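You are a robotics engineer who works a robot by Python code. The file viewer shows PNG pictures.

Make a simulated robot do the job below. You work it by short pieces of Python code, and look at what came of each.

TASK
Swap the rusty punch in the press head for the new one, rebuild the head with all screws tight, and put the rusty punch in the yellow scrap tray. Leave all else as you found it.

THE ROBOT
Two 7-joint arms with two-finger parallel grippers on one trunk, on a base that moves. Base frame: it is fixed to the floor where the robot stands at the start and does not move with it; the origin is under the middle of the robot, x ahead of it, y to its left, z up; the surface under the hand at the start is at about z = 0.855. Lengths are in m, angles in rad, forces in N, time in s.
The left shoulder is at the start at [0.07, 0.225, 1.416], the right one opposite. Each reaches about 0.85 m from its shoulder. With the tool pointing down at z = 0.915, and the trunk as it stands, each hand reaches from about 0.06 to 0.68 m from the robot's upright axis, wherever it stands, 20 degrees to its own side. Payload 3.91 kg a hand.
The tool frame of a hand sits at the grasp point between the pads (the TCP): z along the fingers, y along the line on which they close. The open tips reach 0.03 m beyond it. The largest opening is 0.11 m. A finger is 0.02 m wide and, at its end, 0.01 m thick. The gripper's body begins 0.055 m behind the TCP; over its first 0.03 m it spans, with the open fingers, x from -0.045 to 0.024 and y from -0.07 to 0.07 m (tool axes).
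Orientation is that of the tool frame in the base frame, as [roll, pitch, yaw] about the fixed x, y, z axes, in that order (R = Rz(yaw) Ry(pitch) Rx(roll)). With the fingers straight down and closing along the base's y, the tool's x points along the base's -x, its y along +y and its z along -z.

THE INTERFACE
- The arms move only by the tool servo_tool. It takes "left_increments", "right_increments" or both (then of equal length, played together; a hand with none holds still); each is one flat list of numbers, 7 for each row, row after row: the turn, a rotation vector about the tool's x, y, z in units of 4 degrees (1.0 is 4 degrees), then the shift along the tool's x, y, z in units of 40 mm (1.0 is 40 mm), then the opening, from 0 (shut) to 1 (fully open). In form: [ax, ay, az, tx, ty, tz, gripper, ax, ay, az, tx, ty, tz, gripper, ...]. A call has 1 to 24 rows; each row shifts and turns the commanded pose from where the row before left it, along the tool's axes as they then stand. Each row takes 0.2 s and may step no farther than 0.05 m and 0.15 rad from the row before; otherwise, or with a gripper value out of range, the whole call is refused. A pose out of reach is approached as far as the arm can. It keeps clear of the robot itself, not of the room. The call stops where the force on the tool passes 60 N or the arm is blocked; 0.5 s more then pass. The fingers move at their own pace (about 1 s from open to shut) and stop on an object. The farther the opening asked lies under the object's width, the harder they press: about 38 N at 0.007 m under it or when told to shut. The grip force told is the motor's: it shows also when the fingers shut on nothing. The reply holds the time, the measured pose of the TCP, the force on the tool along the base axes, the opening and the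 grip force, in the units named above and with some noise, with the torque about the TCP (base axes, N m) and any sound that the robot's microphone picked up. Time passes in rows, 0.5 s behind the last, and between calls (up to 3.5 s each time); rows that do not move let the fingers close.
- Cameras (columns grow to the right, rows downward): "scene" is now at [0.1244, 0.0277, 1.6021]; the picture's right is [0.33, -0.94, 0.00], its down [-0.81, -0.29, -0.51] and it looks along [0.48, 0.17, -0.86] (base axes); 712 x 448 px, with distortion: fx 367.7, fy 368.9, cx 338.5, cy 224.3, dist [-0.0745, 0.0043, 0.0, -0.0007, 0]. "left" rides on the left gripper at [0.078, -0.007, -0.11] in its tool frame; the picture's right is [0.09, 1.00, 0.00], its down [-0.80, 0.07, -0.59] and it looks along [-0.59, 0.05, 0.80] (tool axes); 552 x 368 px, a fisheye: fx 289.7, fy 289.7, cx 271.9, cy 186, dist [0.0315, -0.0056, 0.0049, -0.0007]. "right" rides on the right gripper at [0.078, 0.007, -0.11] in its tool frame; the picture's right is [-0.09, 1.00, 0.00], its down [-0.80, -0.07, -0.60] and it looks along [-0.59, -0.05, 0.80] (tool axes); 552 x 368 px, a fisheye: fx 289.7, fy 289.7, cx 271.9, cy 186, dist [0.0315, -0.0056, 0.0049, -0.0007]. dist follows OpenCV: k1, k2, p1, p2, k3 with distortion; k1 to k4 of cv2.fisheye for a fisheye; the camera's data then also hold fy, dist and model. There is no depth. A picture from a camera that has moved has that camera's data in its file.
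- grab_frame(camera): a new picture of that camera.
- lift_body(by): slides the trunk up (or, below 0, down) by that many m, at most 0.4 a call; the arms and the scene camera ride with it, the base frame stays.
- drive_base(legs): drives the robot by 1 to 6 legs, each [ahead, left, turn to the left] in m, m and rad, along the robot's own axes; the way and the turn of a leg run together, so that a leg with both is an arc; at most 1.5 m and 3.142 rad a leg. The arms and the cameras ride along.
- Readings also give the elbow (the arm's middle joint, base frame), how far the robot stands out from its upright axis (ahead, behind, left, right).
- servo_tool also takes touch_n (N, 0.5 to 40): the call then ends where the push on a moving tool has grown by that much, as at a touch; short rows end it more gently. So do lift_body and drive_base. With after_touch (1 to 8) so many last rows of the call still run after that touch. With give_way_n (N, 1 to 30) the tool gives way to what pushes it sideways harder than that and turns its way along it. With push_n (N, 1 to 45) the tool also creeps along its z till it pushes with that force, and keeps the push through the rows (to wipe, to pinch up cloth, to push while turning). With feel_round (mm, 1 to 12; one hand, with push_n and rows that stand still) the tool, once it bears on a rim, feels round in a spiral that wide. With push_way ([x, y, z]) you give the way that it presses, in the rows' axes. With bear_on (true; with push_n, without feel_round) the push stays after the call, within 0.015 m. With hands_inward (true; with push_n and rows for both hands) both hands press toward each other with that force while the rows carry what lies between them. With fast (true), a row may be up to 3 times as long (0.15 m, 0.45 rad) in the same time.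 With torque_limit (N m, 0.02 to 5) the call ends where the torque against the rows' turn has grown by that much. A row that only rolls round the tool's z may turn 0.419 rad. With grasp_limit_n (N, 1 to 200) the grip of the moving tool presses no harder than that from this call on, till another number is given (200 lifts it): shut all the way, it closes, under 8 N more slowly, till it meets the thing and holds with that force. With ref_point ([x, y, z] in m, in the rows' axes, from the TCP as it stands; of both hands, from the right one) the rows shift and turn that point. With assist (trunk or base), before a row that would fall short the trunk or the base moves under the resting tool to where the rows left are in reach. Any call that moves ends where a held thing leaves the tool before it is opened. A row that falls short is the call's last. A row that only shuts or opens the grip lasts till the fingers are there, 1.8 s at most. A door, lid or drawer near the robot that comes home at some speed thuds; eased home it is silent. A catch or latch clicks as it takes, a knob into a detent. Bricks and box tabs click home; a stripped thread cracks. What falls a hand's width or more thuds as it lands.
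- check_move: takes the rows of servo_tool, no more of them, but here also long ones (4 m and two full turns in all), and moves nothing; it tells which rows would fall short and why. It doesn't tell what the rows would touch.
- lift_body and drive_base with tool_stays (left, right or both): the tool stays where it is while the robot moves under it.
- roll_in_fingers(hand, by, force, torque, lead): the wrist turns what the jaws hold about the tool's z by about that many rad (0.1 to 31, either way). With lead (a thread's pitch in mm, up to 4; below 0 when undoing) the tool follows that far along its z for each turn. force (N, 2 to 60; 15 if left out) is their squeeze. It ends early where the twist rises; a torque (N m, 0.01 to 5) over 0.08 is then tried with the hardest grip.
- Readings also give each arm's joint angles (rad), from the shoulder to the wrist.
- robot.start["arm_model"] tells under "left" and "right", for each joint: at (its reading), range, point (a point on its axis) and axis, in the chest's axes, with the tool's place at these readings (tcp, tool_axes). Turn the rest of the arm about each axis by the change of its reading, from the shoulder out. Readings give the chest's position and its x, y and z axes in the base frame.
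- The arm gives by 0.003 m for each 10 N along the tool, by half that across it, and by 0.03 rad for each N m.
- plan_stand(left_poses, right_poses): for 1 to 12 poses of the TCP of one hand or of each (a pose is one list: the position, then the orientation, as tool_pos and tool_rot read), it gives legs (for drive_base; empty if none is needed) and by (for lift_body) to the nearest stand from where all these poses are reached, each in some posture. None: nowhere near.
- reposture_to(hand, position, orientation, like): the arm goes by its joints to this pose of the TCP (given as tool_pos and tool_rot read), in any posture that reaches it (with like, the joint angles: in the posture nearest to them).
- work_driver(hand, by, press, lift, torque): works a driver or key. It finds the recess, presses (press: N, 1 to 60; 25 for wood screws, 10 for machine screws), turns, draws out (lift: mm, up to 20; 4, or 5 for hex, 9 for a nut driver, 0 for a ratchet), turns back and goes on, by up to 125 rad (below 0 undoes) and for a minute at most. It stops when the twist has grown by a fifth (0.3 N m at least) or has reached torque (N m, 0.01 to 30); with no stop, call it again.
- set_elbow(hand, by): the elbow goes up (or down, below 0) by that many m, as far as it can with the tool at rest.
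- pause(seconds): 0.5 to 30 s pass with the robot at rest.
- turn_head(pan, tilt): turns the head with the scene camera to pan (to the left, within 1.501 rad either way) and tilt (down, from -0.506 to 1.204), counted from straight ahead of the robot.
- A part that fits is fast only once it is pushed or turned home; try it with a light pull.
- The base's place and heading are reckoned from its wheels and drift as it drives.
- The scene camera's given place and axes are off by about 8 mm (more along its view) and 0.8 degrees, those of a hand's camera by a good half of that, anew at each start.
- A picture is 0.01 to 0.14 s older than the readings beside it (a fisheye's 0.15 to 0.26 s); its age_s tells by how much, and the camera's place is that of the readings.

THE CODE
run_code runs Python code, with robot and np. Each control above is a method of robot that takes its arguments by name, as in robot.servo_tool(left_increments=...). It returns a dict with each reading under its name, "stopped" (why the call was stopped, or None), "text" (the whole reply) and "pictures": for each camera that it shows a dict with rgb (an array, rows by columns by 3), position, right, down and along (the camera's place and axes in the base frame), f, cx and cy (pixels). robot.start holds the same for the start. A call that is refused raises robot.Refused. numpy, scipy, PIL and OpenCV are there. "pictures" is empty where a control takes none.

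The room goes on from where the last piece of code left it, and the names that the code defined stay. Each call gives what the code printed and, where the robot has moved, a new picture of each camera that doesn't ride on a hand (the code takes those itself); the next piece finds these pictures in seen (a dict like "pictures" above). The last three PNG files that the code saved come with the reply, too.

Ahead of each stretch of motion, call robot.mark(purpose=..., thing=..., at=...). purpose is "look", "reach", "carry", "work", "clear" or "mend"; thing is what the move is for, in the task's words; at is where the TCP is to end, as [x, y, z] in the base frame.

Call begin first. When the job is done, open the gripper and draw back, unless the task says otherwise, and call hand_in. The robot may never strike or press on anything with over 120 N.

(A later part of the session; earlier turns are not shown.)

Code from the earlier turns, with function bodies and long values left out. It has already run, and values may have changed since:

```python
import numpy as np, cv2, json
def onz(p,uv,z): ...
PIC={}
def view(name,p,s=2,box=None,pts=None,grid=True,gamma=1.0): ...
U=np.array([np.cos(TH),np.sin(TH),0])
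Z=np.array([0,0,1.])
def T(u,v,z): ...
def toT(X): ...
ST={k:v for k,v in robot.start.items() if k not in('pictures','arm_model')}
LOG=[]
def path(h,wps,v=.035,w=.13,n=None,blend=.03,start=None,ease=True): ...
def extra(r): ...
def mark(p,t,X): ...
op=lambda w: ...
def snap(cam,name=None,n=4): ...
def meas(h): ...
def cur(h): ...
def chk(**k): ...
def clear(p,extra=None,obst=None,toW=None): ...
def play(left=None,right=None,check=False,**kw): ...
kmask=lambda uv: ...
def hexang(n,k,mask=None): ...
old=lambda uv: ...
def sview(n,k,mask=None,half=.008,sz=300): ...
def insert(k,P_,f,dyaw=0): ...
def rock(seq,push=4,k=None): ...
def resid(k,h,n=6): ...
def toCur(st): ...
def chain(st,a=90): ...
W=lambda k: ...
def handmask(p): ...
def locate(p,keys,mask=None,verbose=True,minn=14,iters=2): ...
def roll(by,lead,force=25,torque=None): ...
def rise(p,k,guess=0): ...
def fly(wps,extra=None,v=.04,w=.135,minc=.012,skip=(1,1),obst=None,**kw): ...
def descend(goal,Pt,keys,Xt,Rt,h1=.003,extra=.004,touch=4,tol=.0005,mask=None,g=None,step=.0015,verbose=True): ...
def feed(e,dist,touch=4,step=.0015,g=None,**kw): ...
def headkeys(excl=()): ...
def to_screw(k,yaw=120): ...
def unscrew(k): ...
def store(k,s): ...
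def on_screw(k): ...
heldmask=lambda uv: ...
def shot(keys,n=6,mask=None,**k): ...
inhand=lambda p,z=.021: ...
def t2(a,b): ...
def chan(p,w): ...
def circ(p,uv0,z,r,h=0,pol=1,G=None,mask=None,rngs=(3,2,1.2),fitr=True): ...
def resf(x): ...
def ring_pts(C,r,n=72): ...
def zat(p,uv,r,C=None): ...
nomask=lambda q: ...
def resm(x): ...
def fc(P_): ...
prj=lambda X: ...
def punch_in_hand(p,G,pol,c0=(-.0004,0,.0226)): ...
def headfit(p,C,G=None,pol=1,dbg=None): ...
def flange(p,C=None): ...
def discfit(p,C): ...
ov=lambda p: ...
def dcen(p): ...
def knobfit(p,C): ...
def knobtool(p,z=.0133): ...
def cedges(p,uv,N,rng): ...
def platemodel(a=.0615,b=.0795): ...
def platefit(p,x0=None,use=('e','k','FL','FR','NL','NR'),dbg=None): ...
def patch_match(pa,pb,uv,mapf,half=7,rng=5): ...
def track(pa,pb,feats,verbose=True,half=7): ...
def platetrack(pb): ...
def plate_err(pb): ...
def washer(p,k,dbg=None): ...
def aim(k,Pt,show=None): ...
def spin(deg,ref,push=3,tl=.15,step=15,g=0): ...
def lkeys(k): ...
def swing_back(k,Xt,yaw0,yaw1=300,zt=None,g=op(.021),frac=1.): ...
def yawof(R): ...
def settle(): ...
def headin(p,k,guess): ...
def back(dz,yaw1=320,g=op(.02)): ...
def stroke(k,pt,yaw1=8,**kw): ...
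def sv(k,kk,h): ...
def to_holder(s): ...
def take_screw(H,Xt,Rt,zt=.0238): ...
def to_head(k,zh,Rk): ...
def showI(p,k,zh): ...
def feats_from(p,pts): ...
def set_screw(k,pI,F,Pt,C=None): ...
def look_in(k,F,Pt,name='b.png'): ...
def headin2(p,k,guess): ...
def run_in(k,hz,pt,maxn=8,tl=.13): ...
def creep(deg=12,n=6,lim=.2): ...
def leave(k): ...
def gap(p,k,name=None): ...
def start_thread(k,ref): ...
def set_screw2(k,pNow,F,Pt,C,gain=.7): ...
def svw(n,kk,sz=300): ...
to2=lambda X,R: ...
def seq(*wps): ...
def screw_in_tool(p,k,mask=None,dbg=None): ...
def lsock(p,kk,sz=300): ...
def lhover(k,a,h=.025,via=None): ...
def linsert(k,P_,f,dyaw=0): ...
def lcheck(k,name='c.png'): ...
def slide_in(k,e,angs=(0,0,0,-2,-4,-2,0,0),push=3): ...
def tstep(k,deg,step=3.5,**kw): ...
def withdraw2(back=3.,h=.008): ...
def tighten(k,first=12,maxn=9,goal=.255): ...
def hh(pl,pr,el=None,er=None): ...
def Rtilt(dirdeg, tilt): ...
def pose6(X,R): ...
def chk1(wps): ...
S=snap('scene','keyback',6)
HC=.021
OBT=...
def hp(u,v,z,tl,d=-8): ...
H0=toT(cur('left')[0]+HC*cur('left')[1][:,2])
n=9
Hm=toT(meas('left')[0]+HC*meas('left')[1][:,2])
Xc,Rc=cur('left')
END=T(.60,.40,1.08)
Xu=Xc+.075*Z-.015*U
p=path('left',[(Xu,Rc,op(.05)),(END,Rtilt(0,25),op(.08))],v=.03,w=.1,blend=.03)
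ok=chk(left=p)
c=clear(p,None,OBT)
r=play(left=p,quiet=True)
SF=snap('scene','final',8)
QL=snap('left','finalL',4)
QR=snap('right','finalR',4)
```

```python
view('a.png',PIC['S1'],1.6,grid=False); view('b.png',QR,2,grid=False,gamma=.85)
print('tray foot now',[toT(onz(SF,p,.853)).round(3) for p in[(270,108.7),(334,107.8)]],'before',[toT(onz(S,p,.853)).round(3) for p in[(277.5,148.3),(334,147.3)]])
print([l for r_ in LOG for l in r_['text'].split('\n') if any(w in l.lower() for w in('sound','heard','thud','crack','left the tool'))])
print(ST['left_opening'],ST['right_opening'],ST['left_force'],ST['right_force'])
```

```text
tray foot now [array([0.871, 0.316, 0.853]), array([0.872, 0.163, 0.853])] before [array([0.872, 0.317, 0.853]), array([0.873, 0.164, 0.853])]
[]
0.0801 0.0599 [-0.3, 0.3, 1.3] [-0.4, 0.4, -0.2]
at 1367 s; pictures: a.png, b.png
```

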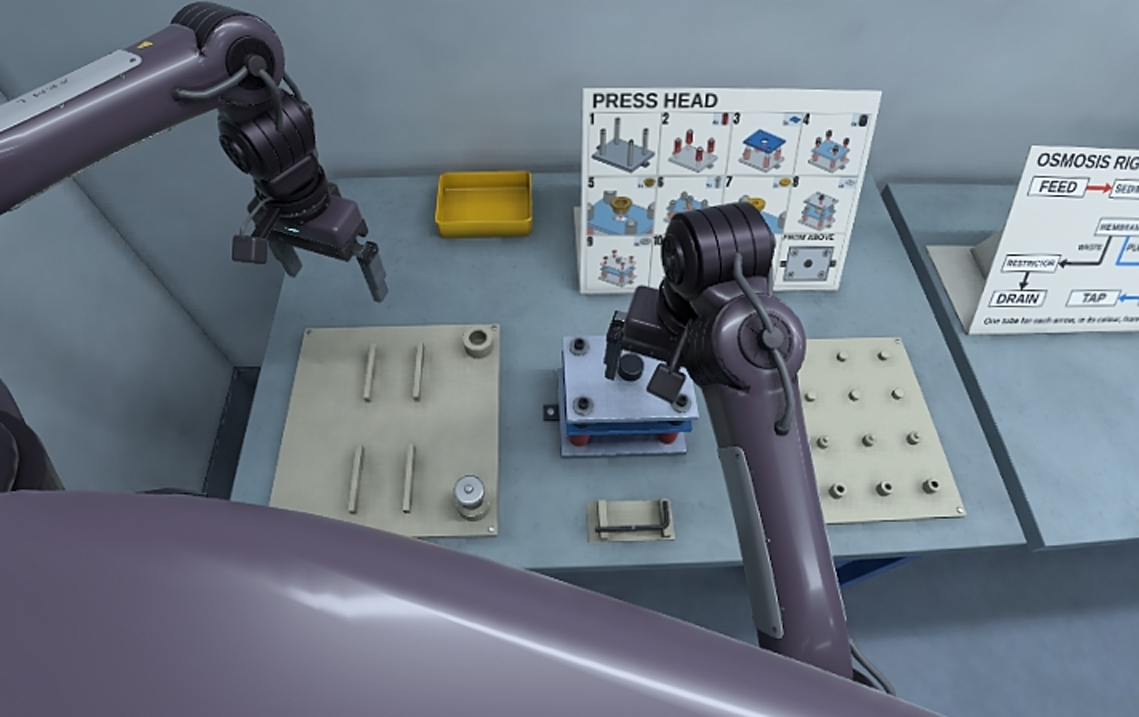

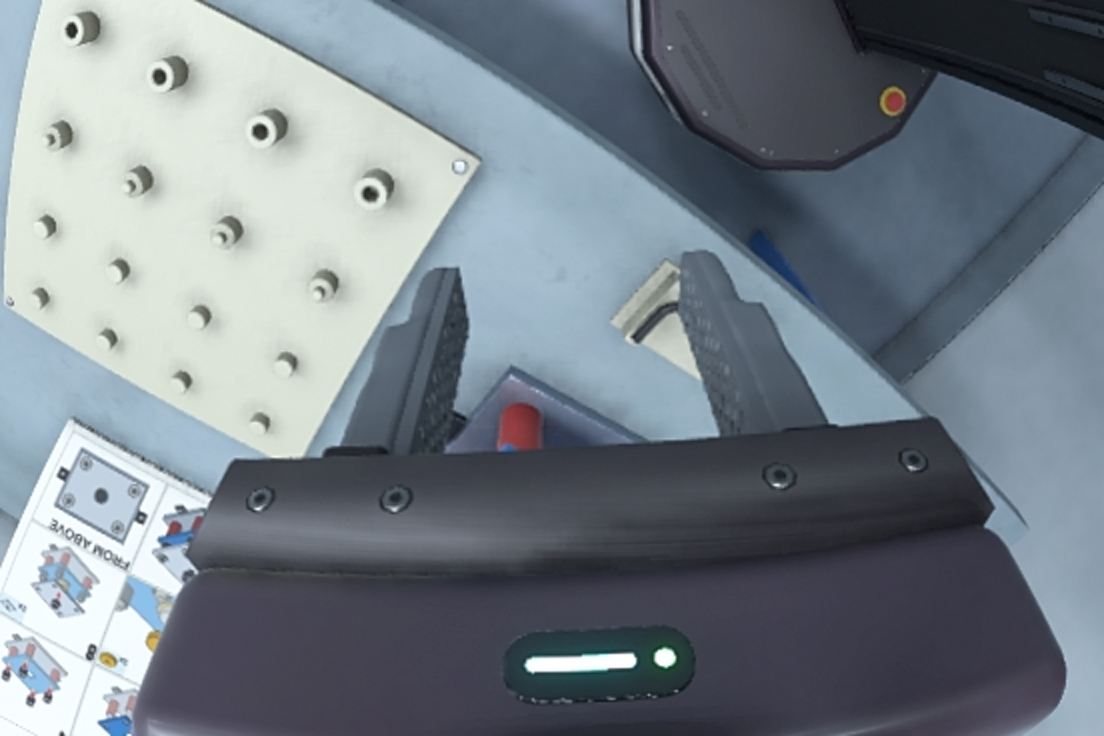

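Request:
hand_in()

```text
Handed in.
```

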